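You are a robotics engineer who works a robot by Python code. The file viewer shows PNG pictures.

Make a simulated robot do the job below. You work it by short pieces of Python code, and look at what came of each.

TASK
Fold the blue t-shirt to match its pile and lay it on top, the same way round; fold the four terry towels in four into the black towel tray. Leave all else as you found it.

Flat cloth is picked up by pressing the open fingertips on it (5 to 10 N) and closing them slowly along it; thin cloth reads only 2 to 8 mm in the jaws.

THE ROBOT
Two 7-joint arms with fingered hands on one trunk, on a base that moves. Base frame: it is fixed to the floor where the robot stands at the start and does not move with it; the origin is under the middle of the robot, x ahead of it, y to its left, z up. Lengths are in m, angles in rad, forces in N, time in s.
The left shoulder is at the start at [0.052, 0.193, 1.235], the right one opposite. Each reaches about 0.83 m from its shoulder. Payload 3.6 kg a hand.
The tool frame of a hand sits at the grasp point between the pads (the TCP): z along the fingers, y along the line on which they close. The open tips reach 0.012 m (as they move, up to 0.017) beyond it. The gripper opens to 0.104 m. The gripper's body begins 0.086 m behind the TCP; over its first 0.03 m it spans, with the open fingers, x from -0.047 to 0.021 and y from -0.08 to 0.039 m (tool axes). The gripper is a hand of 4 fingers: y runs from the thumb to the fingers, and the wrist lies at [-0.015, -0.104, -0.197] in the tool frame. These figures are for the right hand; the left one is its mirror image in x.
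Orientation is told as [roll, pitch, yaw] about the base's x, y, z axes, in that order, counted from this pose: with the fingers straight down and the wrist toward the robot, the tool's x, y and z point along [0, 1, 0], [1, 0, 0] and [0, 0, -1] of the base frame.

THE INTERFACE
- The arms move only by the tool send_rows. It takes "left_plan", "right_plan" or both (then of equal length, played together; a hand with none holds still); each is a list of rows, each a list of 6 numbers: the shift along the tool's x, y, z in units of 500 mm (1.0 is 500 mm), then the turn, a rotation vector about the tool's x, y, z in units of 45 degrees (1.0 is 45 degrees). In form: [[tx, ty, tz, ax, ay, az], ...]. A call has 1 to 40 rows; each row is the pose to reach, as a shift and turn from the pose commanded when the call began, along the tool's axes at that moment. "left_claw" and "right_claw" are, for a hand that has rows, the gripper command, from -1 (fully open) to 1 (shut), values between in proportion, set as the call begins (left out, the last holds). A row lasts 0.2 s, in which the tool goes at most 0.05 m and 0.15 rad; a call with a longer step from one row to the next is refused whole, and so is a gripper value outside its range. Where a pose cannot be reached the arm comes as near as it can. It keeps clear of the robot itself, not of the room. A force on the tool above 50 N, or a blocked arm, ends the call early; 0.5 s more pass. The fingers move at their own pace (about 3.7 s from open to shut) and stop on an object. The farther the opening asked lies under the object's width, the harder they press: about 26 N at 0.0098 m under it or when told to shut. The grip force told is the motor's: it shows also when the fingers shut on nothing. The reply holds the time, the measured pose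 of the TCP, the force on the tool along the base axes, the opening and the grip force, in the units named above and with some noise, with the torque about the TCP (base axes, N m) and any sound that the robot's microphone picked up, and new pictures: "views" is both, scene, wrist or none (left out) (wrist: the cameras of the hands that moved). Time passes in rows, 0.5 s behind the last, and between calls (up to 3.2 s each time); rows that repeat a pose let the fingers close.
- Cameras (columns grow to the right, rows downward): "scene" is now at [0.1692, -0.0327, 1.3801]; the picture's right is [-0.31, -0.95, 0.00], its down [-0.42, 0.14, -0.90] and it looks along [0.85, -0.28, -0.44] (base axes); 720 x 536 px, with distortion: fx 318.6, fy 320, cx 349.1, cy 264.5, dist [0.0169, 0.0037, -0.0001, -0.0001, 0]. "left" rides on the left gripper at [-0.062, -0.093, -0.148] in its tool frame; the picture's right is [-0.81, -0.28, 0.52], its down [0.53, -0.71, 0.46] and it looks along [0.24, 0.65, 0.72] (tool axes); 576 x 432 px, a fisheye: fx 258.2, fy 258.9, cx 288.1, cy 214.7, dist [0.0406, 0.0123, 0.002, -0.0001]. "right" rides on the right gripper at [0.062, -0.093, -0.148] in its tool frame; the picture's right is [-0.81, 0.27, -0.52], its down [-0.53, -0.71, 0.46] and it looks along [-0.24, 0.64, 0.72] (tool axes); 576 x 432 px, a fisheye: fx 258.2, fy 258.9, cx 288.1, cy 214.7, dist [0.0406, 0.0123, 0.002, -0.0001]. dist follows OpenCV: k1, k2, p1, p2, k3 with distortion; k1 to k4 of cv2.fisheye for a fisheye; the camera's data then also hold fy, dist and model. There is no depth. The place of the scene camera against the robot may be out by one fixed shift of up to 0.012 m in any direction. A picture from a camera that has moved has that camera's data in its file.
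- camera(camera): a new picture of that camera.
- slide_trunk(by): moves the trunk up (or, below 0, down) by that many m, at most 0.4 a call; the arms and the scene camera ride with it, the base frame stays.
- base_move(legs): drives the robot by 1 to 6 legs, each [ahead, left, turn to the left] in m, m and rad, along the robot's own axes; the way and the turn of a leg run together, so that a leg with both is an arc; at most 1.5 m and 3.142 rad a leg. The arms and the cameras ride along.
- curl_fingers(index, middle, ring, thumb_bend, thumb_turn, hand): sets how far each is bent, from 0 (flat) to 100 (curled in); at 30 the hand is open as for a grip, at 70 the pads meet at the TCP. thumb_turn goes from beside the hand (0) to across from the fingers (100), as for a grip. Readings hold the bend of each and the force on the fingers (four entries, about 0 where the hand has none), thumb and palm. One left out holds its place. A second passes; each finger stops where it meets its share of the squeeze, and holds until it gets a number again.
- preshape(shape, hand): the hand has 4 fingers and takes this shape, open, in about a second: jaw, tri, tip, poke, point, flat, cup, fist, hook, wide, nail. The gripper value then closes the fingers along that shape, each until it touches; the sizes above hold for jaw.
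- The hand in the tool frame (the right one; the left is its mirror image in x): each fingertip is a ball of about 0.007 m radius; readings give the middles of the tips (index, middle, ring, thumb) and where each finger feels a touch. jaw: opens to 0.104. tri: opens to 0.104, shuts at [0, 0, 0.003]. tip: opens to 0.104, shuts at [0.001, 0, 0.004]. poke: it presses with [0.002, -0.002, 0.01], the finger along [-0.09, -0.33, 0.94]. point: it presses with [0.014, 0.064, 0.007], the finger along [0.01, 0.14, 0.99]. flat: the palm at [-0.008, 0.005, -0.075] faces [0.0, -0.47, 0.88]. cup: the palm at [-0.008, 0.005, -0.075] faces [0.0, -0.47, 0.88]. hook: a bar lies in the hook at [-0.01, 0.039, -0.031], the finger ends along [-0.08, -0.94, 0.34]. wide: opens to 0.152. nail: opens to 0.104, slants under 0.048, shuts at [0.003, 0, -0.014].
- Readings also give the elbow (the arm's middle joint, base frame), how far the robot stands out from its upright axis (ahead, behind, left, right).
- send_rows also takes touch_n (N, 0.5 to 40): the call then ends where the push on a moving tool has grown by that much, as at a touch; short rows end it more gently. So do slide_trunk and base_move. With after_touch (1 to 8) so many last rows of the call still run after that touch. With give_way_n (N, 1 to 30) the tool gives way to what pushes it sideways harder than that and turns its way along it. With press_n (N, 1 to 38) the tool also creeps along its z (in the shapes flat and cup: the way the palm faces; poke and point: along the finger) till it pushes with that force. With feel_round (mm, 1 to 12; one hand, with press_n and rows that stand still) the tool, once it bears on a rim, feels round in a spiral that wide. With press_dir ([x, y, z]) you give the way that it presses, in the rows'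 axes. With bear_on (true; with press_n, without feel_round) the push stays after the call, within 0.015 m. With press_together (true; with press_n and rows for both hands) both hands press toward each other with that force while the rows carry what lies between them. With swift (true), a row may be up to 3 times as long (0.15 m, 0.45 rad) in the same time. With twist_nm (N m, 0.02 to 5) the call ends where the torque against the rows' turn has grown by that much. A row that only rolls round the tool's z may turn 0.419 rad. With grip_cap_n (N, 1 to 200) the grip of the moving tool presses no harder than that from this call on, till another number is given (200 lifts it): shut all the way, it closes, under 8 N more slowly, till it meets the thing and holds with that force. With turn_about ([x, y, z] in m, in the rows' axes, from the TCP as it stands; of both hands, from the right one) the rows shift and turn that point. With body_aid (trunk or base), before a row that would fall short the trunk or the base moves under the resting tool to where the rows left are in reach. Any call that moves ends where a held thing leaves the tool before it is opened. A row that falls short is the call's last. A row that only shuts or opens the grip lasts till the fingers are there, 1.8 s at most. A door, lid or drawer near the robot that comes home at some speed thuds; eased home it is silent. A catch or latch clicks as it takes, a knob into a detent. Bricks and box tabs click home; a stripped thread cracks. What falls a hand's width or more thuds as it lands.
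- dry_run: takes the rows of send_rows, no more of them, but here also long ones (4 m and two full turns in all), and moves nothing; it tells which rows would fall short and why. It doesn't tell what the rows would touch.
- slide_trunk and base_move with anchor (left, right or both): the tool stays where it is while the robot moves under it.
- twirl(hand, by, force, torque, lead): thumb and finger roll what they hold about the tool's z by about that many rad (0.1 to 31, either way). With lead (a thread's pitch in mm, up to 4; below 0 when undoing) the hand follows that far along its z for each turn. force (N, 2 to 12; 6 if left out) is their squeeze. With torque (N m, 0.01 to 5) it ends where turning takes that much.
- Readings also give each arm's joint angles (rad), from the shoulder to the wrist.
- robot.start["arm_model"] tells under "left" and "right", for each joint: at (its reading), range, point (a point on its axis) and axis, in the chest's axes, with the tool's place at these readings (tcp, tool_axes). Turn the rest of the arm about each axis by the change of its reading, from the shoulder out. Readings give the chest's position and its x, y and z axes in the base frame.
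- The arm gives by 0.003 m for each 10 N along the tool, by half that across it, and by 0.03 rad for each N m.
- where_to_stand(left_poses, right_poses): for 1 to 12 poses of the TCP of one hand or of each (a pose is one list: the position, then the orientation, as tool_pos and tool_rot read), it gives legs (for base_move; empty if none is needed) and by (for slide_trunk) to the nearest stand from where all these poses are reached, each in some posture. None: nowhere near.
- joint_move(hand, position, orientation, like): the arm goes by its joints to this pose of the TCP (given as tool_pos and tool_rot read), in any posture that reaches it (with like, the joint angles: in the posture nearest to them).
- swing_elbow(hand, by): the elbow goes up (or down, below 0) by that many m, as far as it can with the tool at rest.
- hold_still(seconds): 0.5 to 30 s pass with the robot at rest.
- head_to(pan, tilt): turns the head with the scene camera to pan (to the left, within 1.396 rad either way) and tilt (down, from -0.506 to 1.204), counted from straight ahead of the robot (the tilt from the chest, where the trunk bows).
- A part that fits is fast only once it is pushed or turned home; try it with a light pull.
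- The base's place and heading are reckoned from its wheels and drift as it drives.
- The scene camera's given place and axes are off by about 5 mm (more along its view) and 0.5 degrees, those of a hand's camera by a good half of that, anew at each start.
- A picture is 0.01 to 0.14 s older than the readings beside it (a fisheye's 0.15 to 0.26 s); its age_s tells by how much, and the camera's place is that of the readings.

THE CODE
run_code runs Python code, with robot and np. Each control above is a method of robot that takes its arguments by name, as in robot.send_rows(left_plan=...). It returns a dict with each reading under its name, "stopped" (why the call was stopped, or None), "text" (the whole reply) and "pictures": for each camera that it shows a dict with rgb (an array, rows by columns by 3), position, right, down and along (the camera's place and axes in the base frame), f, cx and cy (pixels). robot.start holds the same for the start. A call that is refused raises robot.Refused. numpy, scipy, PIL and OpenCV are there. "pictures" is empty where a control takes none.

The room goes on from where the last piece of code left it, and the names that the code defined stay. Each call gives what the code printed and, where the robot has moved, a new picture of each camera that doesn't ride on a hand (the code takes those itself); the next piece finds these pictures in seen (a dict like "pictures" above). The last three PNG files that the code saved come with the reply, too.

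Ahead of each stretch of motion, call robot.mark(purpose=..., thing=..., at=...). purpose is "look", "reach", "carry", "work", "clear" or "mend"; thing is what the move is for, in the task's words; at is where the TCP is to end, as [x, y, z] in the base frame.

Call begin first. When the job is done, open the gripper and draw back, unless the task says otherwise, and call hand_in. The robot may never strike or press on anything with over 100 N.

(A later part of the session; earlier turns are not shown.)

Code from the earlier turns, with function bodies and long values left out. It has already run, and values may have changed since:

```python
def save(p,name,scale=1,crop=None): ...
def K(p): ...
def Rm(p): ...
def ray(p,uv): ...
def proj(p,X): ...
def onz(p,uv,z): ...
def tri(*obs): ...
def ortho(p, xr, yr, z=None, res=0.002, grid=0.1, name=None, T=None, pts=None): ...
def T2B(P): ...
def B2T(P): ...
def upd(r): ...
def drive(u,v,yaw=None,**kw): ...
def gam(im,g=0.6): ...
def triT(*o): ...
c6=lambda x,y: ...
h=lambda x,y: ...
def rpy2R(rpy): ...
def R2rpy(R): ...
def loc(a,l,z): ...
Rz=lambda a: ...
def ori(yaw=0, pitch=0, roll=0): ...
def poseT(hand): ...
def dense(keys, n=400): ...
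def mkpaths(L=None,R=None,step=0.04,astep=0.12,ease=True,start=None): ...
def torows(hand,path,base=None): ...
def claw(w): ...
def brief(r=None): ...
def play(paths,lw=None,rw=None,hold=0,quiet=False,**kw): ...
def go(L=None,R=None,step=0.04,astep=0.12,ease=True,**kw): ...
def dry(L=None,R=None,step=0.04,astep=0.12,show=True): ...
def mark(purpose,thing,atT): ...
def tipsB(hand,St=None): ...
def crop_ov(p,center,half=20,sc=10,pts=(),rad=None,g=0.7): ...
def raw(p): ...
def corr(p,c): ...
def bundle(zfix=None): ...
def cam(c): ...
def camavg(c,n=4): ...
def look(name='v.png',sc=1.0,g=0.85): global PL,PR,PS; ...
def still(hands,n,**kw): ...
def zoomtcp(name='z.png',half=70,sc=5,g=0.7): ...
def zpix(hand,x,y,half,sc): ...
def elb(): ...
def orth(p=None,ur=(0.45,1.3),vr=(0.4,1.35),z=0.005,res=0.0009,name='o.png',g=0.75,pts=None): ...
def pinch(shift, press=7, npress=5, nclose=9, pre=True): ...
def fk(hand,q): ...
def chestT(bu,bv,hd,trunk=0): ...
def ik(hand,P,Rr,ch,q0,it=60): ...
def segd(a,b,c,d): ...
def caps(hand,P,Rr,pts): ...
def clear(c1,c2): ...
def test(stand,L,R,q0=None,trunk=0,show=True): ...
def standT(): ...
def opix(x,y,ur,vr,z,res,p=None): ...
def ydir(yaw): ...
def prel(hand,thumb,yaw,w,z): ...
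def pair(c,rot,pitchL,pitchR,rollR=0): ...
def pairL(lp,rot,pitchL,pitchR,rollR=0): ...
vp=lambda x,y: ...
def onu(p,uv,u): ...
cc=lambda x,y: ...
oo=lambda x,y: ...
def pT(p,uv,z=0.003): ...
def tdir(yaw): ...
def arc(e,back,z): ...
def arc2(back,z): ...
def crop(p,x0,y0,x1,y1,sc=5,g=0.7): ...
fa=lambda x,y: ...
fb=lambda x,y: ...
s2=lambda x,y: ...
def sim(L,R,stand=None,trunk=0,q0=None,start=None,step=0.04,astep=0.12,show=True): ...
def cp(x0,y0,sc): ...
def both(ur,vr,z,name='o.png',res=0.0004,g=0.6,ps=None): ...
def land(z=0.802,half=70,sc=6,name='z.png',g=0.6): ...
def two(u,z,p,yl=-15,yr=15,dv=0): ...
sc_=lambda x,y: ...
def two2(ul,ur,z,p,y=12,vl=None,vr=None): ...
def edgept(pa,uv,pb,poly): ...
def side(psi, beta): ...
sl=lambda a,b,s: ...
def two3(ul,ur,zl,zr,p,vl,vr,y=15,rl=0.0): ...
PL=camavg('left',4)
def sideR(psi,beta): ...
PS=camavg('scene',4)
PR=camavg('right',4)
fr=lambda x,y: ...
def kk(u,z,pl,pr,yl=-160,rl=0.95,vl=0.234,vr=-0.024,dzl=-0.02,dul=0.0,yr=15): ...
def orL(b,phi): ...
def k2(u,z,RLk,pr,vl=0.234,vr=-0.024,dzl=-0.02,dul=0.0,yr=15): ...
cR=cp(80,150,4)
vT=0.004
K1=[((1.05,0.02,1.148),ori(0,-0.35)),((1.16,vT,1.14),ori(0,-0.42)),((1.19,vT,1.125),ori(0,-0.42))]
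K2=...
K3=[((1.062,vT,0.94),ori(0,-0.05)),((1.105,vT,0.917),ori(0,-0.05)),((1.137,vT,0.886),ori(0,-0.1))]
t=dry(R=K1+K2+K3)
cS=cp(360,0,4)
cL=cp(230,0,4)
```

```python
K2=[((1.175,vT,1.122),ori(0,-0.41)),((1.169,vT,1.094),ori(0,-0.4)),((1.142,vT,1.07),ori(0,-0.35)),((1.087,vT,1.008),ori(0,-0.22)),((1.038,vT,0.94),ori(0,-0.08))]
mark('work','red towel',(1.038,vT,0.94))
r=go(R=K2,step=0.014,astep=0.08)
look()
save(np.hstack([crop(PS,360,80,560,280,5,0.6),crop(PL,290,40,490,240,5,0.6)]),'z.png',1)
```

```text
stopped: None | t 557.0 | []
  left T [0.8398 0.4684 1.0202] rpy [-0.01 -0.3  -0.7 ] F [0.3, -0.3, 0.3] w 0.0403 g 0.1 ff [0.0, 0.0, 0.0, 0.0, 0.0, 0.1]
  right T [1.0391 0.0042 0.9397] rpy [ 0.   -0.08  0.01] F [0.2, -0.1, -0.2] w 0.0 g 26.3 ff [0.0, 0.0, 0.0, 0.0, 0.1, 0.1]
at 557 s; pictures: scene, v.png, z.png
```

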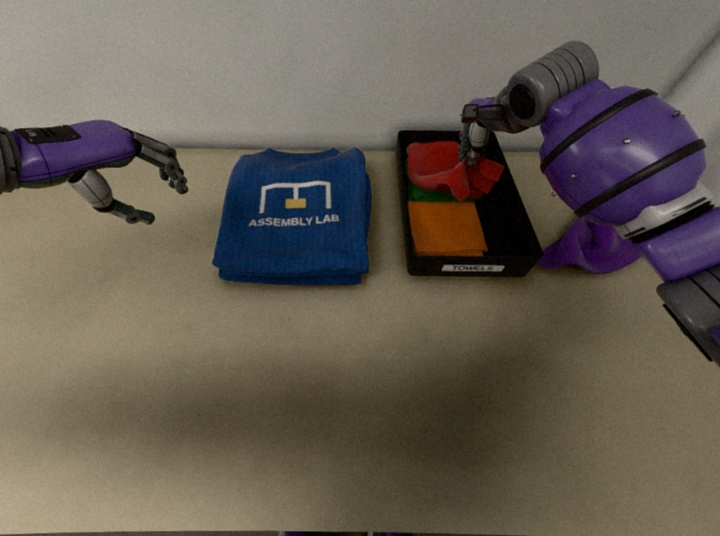

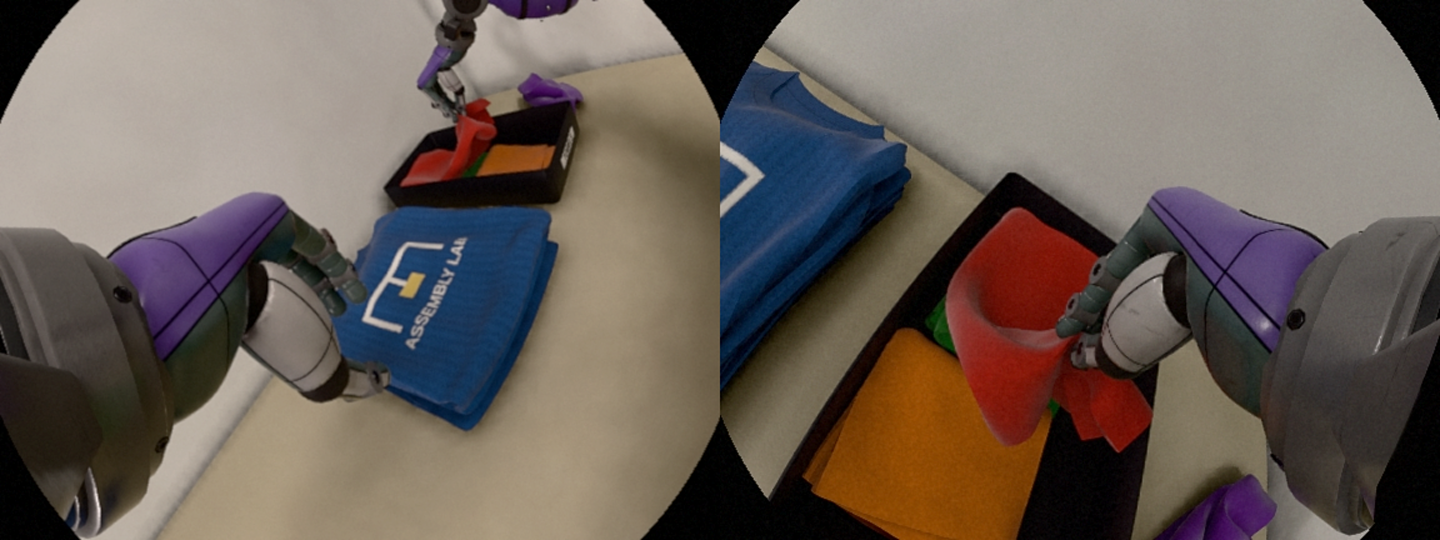

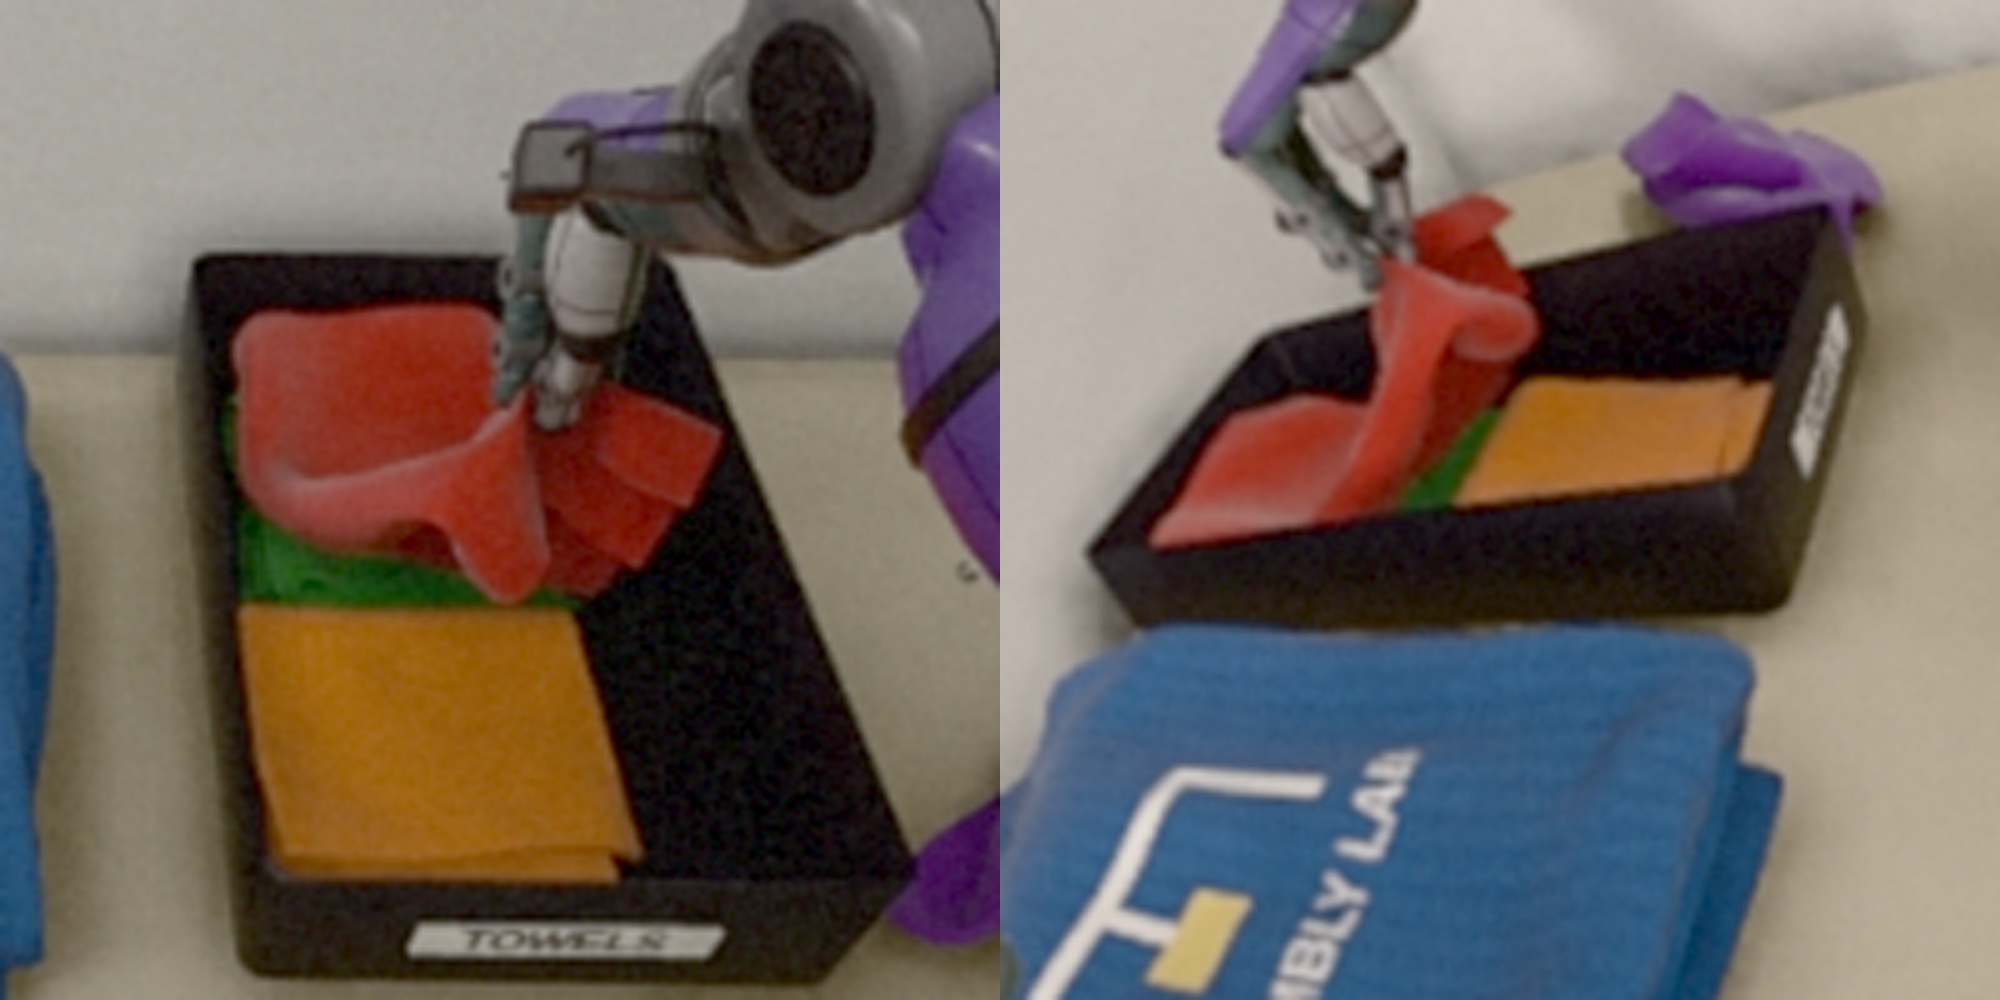

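```python
cS=cp(360,80,5); cL=cp(290,40,5)
print('farL',triT((PS,cS(250,316)),(PL,cL(153,540)),(PR,vp(1013,208))))
print('farR',triT((PS,cS(485,308)),(PL,cL(215,424))))
save(np.hstack([crop(PR,160,130,360,330,5,0.55),crop(PL,310,90,410,190,10,0.55)]),'z.png',1)
```

```text
farL (array([1.1954, 0.0794, 0.8538]), [[-0.3, 1.0], [0.5, -0.0], [1.3, -2.3]])
farR (array([ 1.2207, -0.0381,  0.8494]), [[-0.2, -2.4], [1.6, 0.7]])
at 557 s; pictures: z.png
```

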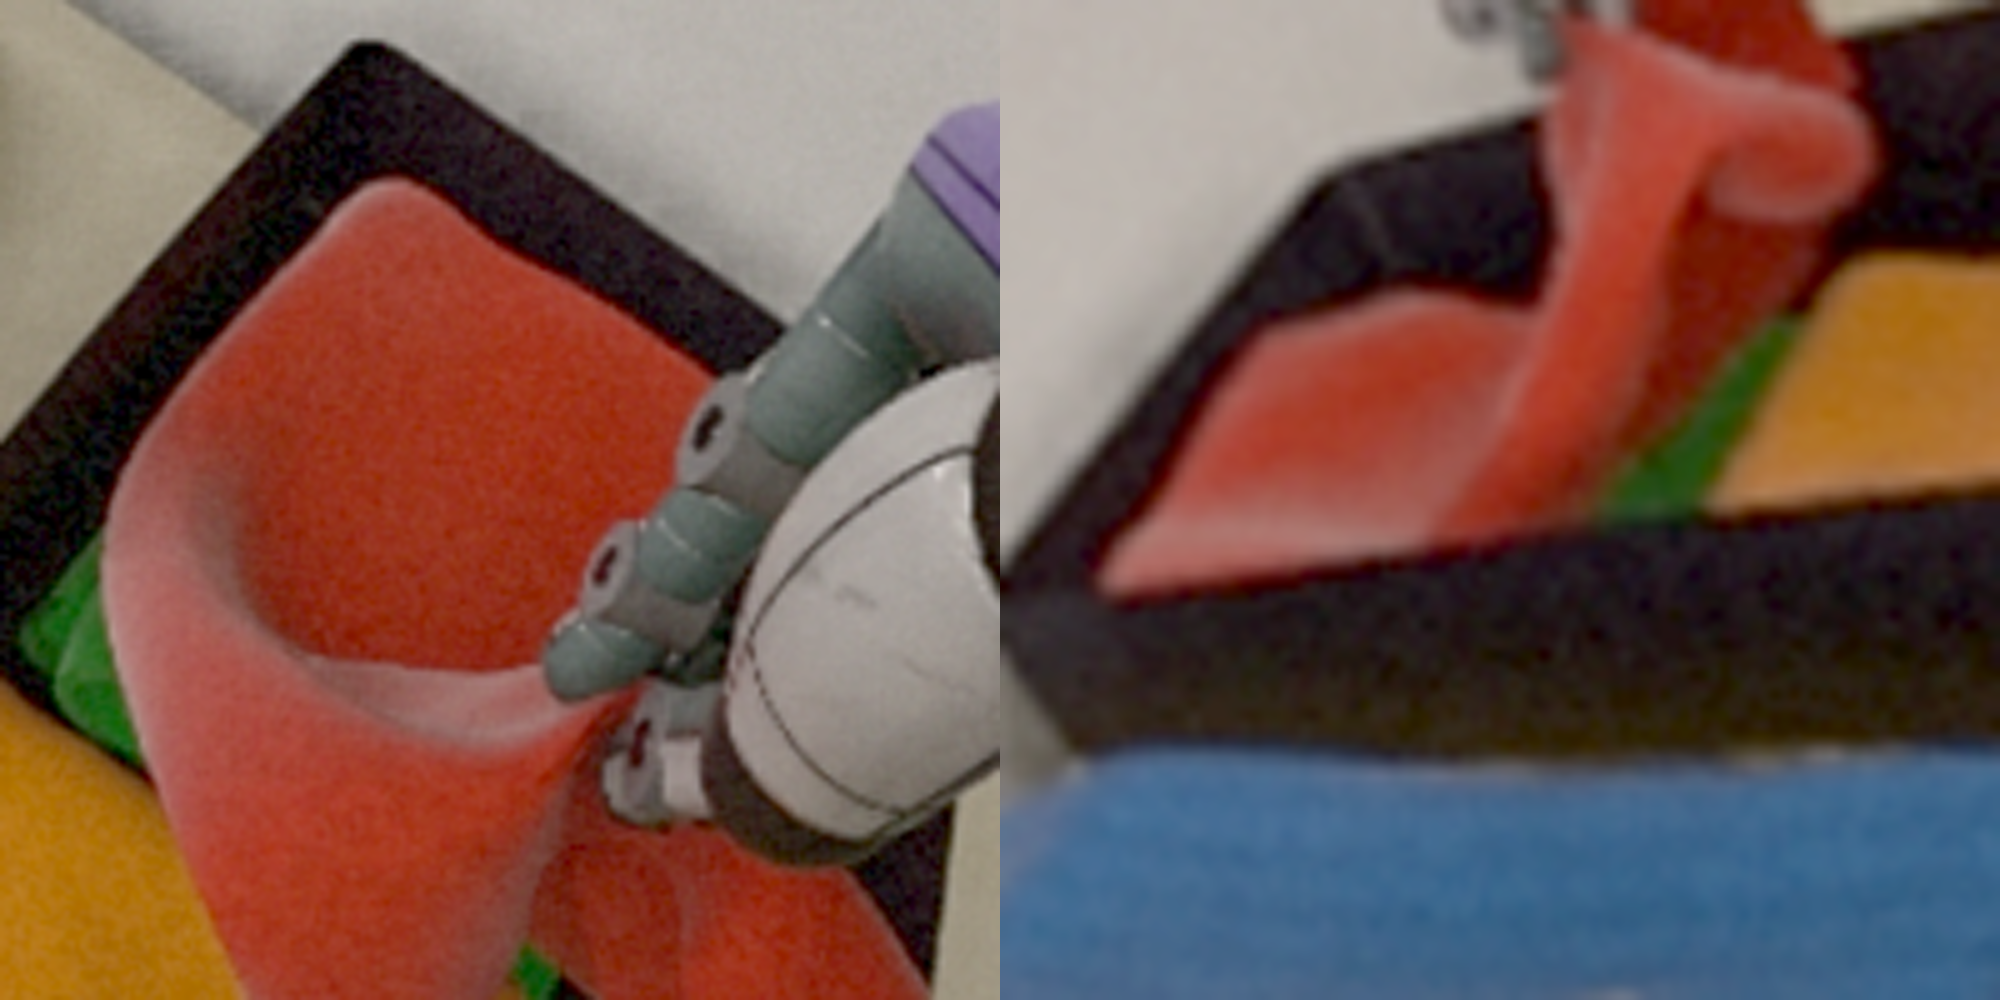

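```python
for pI in (-0.05,-0.1,-0.15,-0.2,-0.25):
    K3=[((1.066,vT,0.943),ori(0,-0.03)),((1.112,vT,0.924),ori(0,min(-0.03,pI+0.1))),((1.15,vT,0.892),ori(0,pI))]
    t=dry(R=K3,show=False)
    if 'every row' in t: break
print(pI,t)
if 'every row' in t:
    mark('work','red towel',(1.15,vT,0.892))
    r=go(R=K3,step=0.013,astep=0.08)
    look()
    save(np.hstack([crop(PS,360,80,560,280,5,0.6),crop(PL,290,40,490,240,5,0.6)]),'z.png',1)
```

```text
-0.1 every row is in reach
stopped: None | t 559.6 | []
  left T [0.8398 0.4686 1.0201] rpy [-0.01 -0.3  -0.7 ] F [0.2, -0.3, 0.2] w 0.0403 g 0.0 ff [0.0, 0.0, 0.1, 0.0, 0.1, 0.0]
  right T [1.1496 0.0038 0.8926] rpy [-0.  -0.1 -0. ] F [0.1, -0.2, -0.2] w 0.0 g 25.4 ff [0.0, 0.1, 0.0, 0.0, 0.0, 0.0]
at 560 s; pictures: scene, v.png, z.png
```

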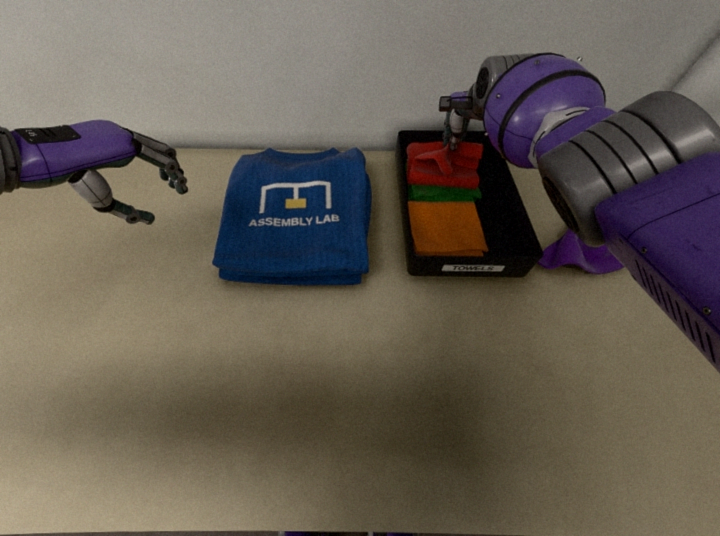

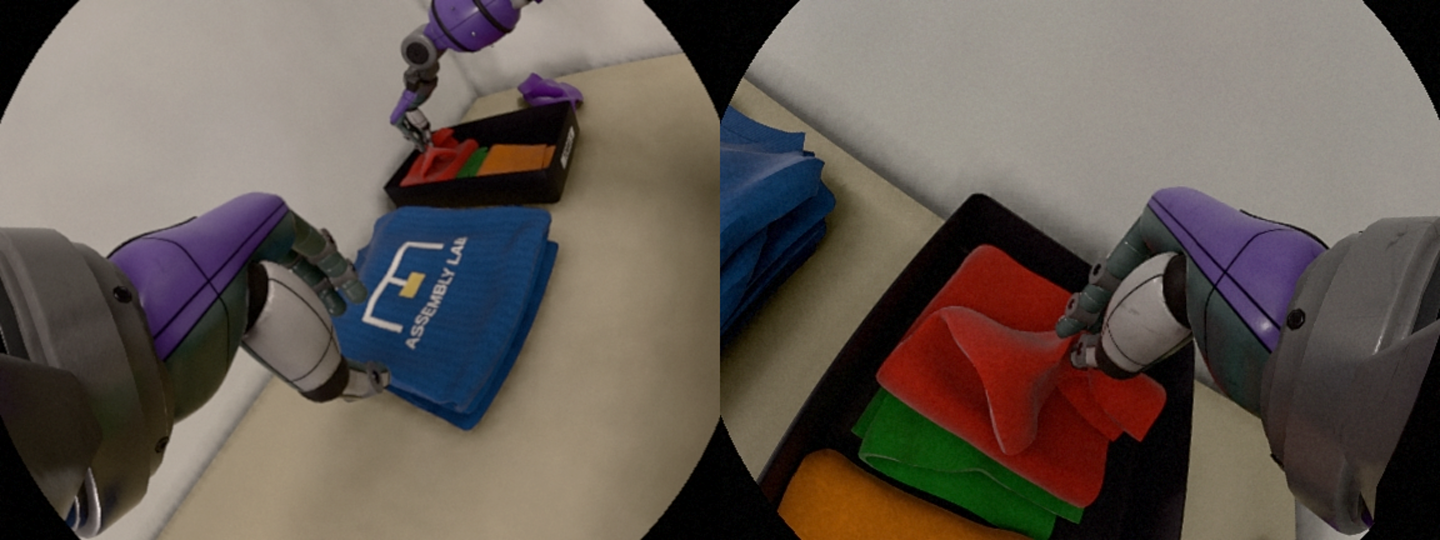

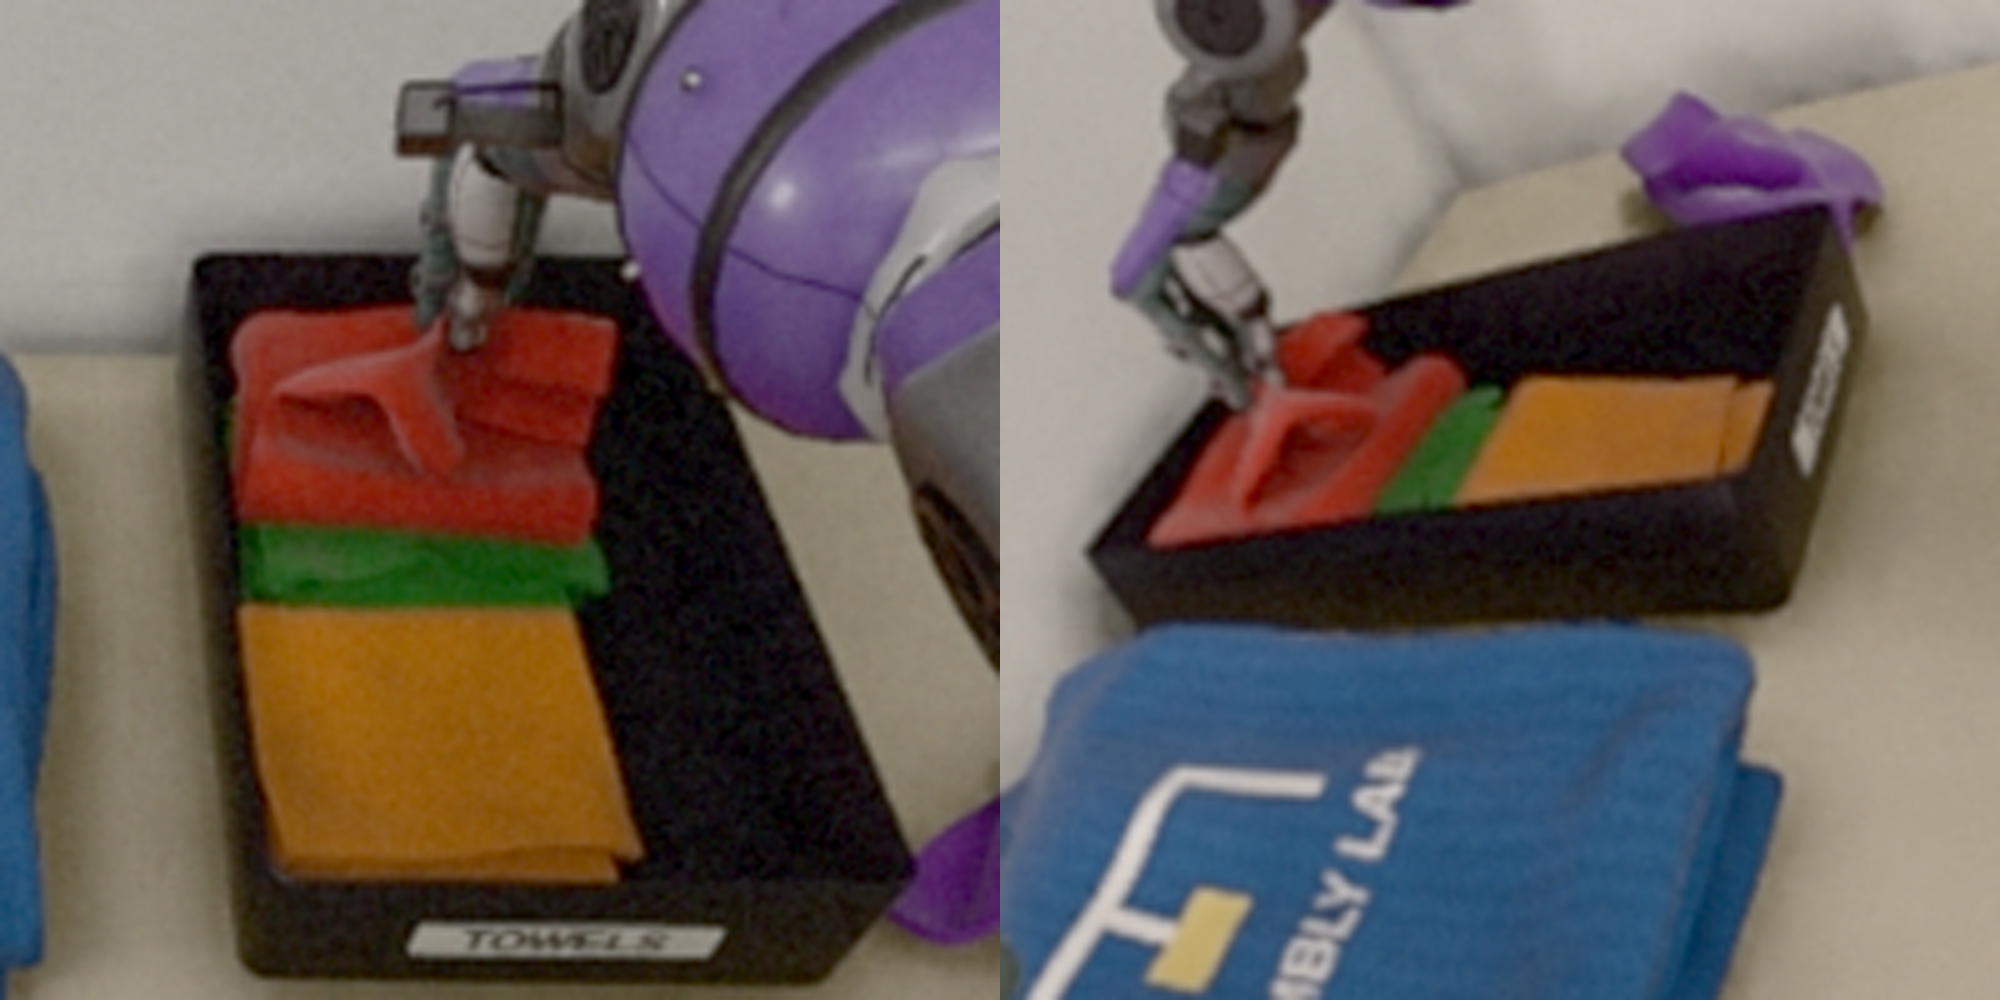

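```python
print('foldL',triT((PS,cS(243,500)),(PR,vp(878,378))))
print('foldR',triT((PS,cS(596,505)),(PR,vp(1096,503)),(PL,cL(462,372))))
print('left ear tip',triT((PS,cS(443,472)),(PR,vp(1012,455)),(PL,cL(375,410))))
print('left ridge end',triT((PS,cS(278,392)),(PR,vp(945,310)),(PL,cL(237,500))))
print('right ridge end',triT((PS,cS(614,320)),(PR,vp(1166,393))))
print('right ear tip',triT((PS,cS(605,393)),(PR,vp(1141,441))))
print('right ear tip2',triT((PS,cS(586,445)),(PR,vp(1112,441))))
save(crop(PR,100,170,380,430,5,0.55),'z.png',1)
```

```text
foldL (array([1.0851, 0.0895, 0.8409]), [[0.8, 0.4], [-1.5, -2.5]])
foldR (array([ 1.069 , -0.0607,  0.8453]), [[0.5, 2.8], [-2.1, -1.0], [-1.9, -1.3]])
left ear tip (array([1.0758, 0.0099, 0.8658]), [[0.5, -0.2], [-1.6, -1.5], [0.3, -0.1]])
left ridge end (array([1.1306, 0.0745, 0.8654]), [[0.2, -0.6], [-0.3, -0.0], [0.4, 0.3]])
right ridge end (array([ 1.1387, -0.0662,  0.8937]), [[-0.1, 0.2], [0.4, -0.3]])
right ear tip (array([ 1.1064, -0.0598,  0.8818]), [[0.2, -0.1], [-0.6, -0.2]])
right ear tip2 (array([ 1.1125, -0.0635,  0.8487]), [[-0.2, 0.2], [0.5, -0.2]])
at 560 s; pictures: z.png
```

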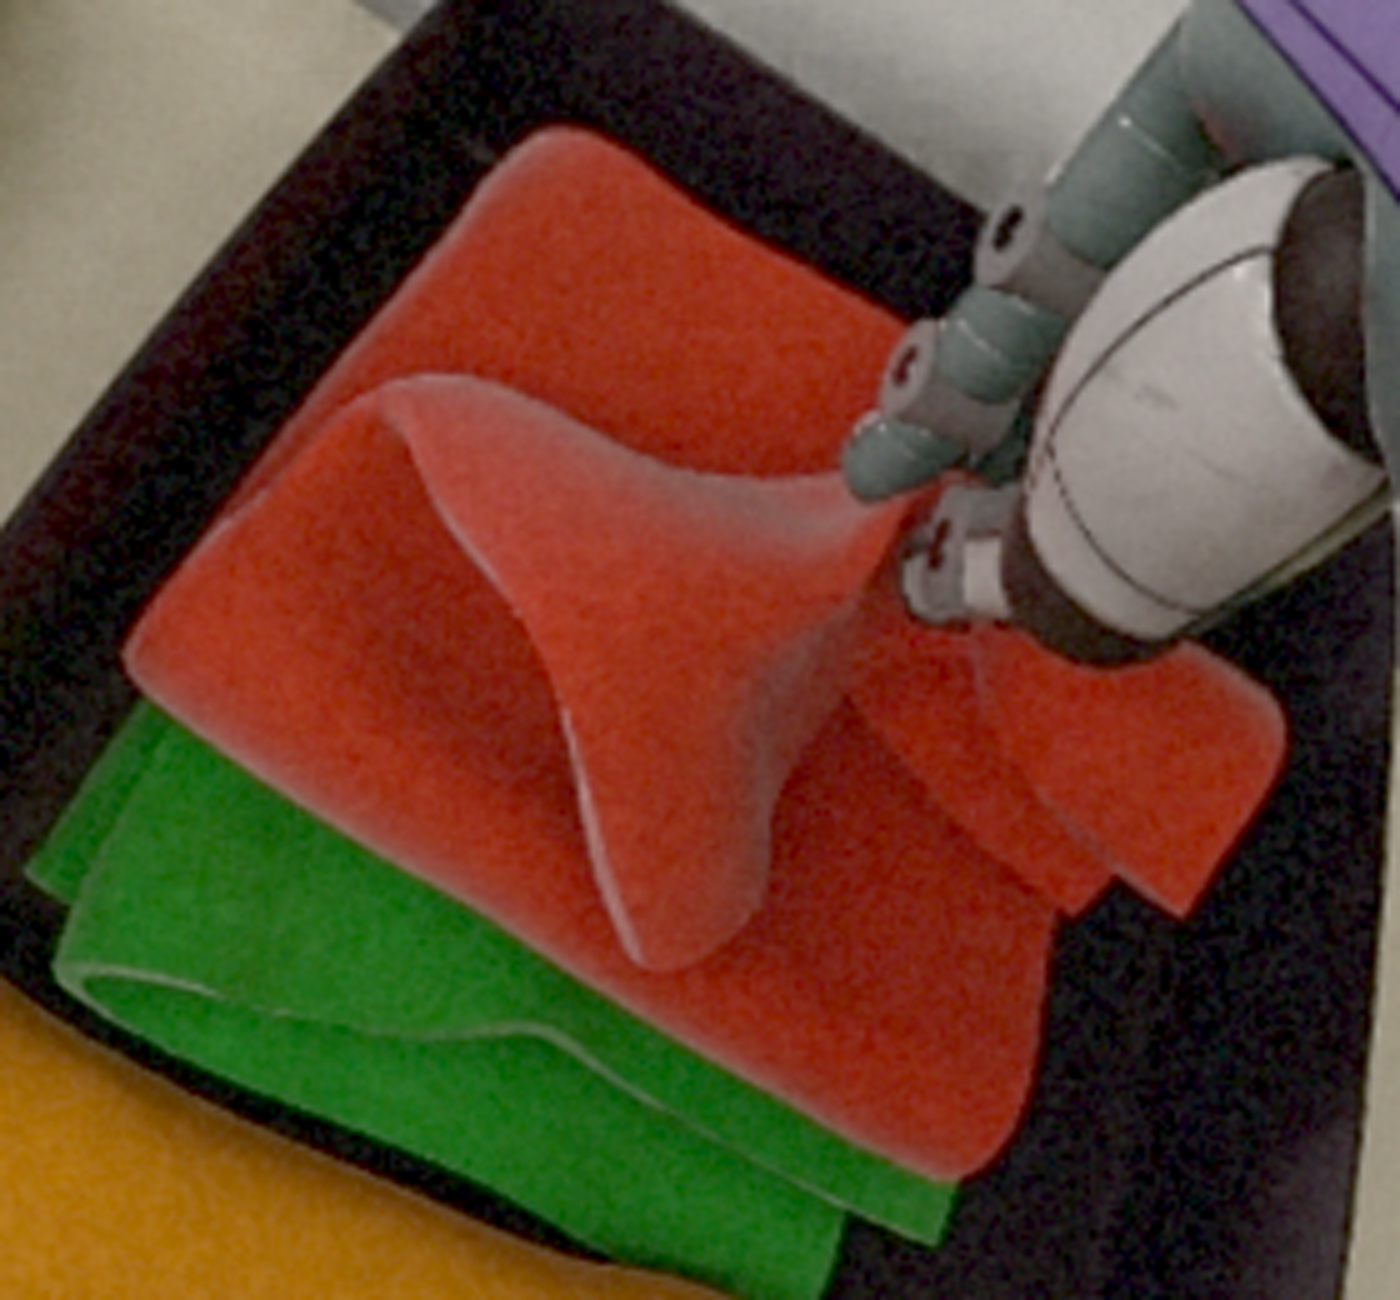

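```python
mark('clear','red towel',(1.152,0.008,0.89))
r=go(R=[((1.152,0.008,0.89),ori(0,-0.16))],step=0.002,astep=0.02,rw=0.04,hold=3)
look()
save(np.hstack([crop(PS,380,100,520,240,7,0.6),crop(PR,130,170,375,415,4,0.55)]),'z.png',1)
```

```text
stopped: None | t 561.3 | []
  left T [0.8398 0.4683 1.0202] rpy [-0.01 -0.3  -0.7 ] F [0.1, -0.3, 0.2] w 0.0403 g 0.0 ff [0.1, 0.0, 0.0, 0.1, 0.0, 0.0]
  right T [1.1516 0.0076 0.8896] rpy [ 0.   -0.16 -0.  ] F [0.2, 0.1, 0.0] w 0.0407 g 0.0 ff [0.1, 0.0, 0.1, 0.1, 0.1, 0.0]
at 561 s; pictures: scene, v.png, z.png
```

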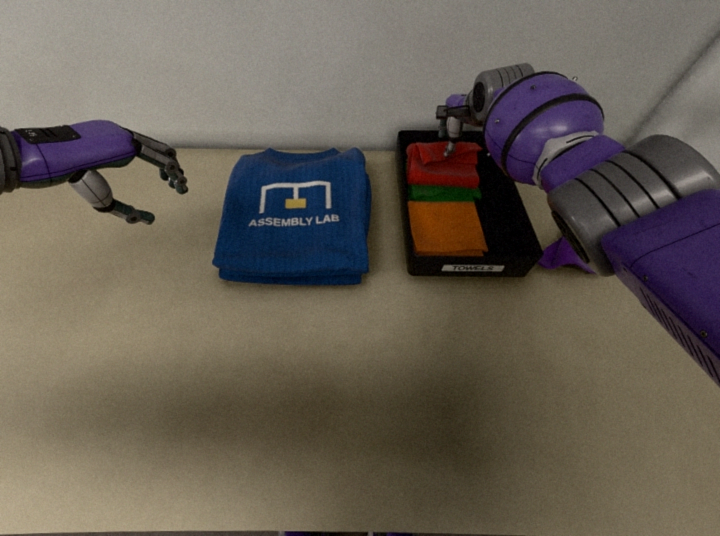

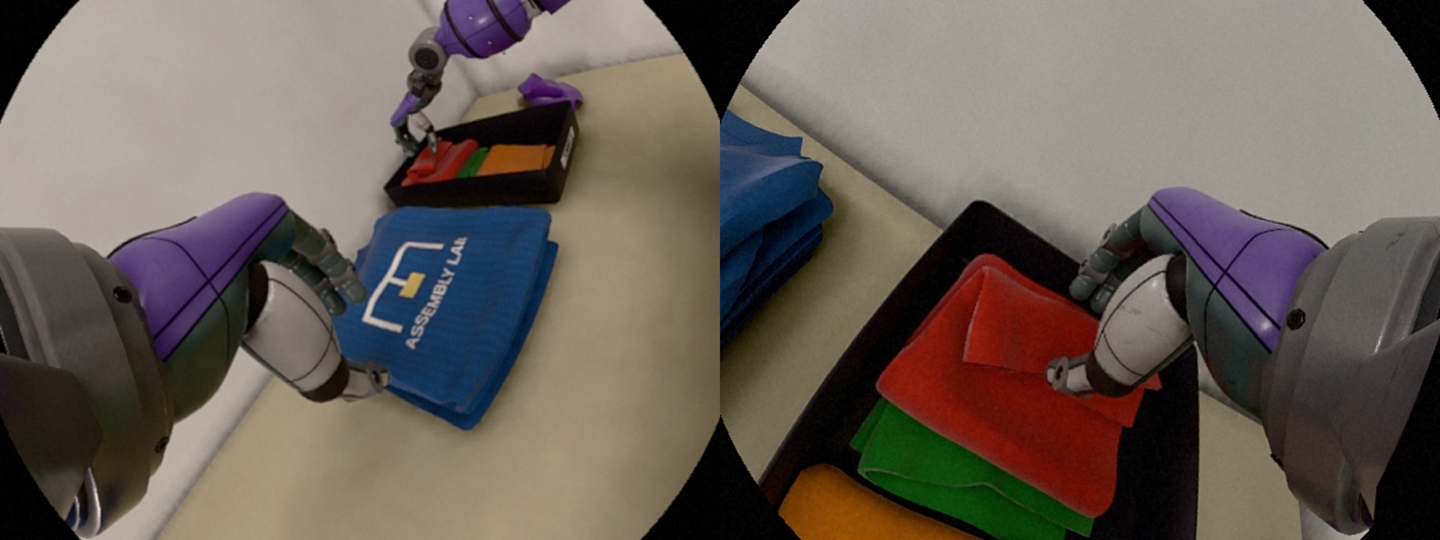

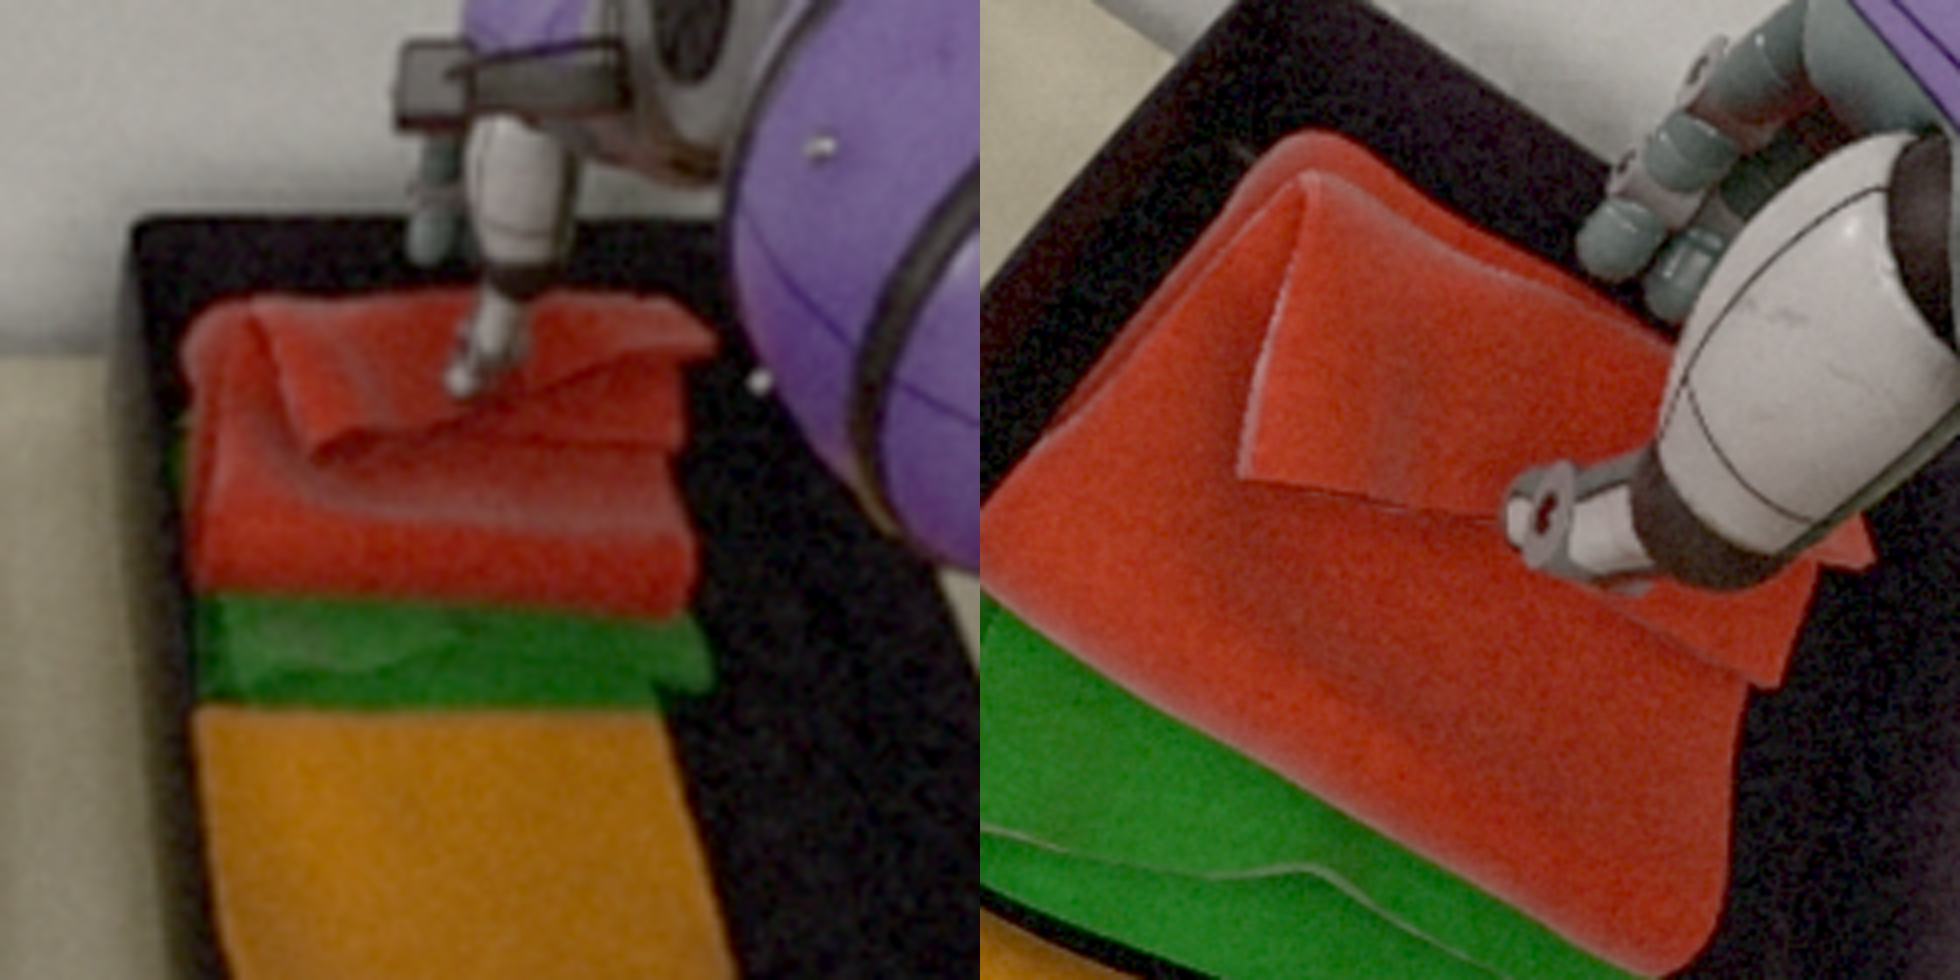

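```python
cS=cp(380,100,7); cR=cp(130,170,4)
f=lambda s,r: triT((PS,cS(*s)),(PR,cR(r[0]-980,r[1])))
print('flap L corner',f((314,455),(1241,478)))
print('flap fold L',f((248,305),(1305,177)))
print('flap R corner outer',f((716,352),(1874,565)))
print('flap R corner inner',f((680,446),(1779,688)))
print('fold R',f((692,590),(1700,960)))
print('lower farL',f((205,310),(1320,130)))
print('fold L',triT((PS,cS(192,570)),(PR,vp(877,385))))
print('flap mid edge',edgept(PS,cS(400,425),PR,[cR(1241-980,478),cR(1370-980,497),cR(1500-980,520)]))
print([B2T(t).round(3) for t in tipsB('right')])
save(crop(PL,305,85,405,165,12,0.55),'z.png',1)
```

```text
flap L corner (array([1.1139, 0.0552, 0.8593]), [[-0.1, -0.0], [0.2, 0.2]])
flap fold L (array([1.1644, 0.0728, 0.8769]), [[0.2, 0.3], [-0.2, -1.1]])
flap R corner outer (array([ 1.1627, -0.083 ,  0.862 ]), [[0.4, -0.5], [-1.3, 0.4]])
flap R corner inner (array([ 1.1285, -0.0671,  0.8514]), [[0.3, -0.2], [-0.9, 0.1]])
fold R (array([ 1.0679, -0.0601,  0.846 ]), [[0.7, -0.4], [-2.1, -0.0]])
lower farL (array([1.2111, 0.0762, 0.8416]), [[0.2, 0.4], [-0.1, -1.1]])
fold L (array([1.0859, 0.0916, 0.8364]), [[0.6, 0.3], [-1.3, -2.0]])
flap mid edge (array([1.1233, 0.0275, 0.8632]), np.float64(0.4))
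[array([1.18 , 0.013, 0.89 ]), array([ 1.179, -0.004,  0.89 ]), array([ 1.179, -0.02 ,  0.894]), array([1.124, 0.007, 0.881])]
at 561 s; pictures: z.png
```

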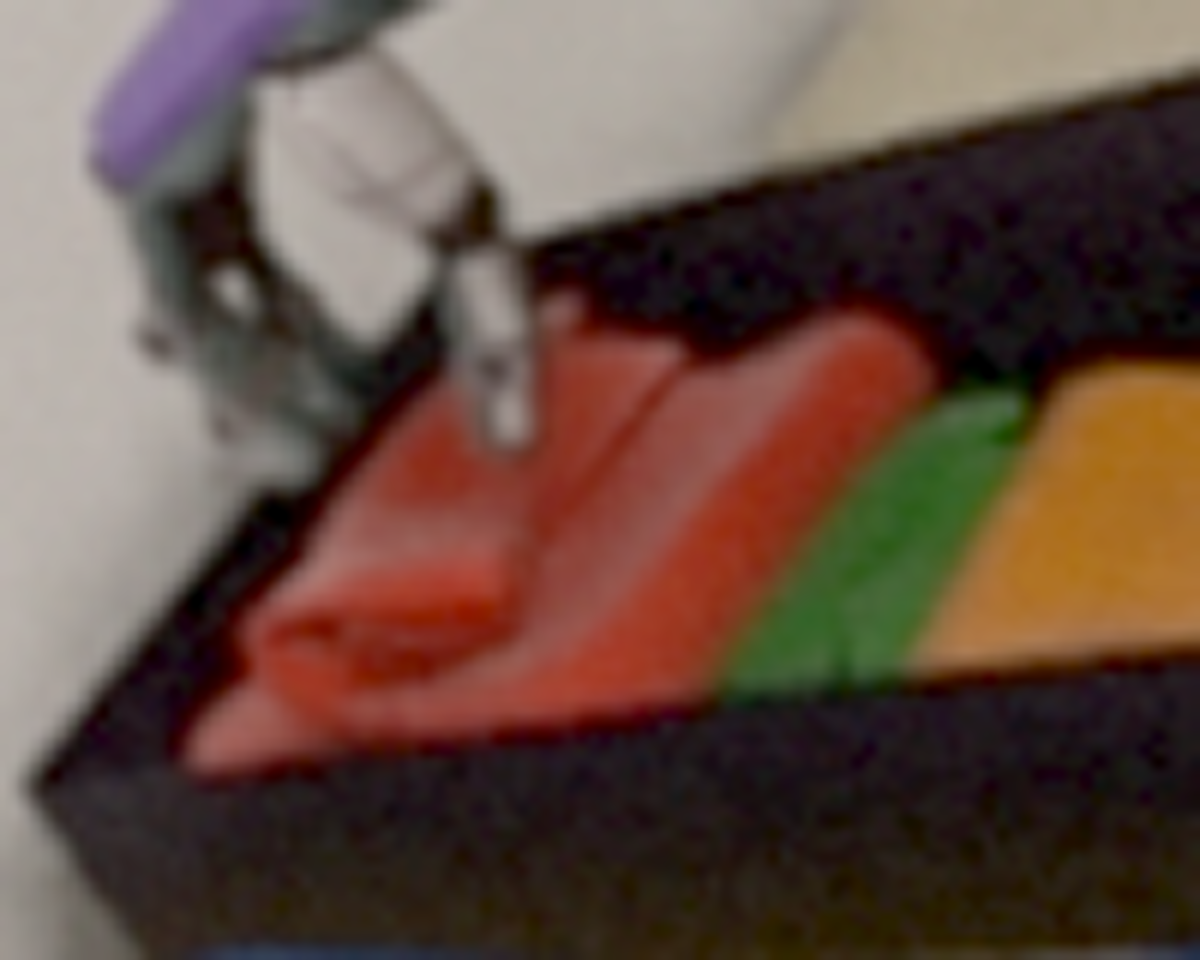

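```python
for q in [(1305,172),(1380,205),(1450,252),(1530,280),(1600,315),(1665,347)]:
    print(q,pT(PR,cR(q[0]-980,q[1]),0.068).round(3))
mark('mend','red towel flap',(1.146,0.045,0.853))
r=upd(robot.curl_fingers(index=35,middle=35,ring=35,thumb_bend=5,thumb_turn=45,hand='right')); brief(r)
print([B2T(t).round(3) for t in tipsB('right')])
P_,R_=poseT('right'); print([(R_.T@(B2T(t)-P_)).round(3) for t in tipsB('right')])
look()
```

```text
(1305, 172) [1.173 0.073 0.867]
(1380, 205) [1.177 0.057 0.867]
(1450, 252) [1.176 0.04  0.867]
(1530, 280) [1.181 0.021 0.867]
(1600, 315) [1.183 0.004 0.867]
(1665, 347) [ 1.185 -0.013  0.867]
stopped: None | t 562.6 | []
  left T [0.8398 0.4684 1.0202] rpy [-0.01 -0.3  -0.7 ] F [0.2, -0.3, 0.1] w 0.0403 g 0.1 ff [0.1, 0.1, 0.0, 0.1, 0.0, 0.0]
  right T [1.1516 0.0078 0.8896] rpy [ 0.   -0.16 -0.  ] F [0.2, 0.1, 0.0] w 0.1195 g 0.0 ff [0.1, 0.0, 0.1, 0.1, 0.1, 0.0]
[array([1.204, 0.014, 0.894]), array([ 1.204, -0.003,  0.893]), array([ 1.203, -0.02 ,  0.898]), array([1.077, 0.054, 0.89 ])]
[array([0.006, 0.053, 0.004]), array([-0.011,  0.052,  0.005]), array([-0.027,  0.053, -0.   ]), array([ 0.046, -0.074, -0.012])]
at 563 s; pictures: scene, v.png
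```

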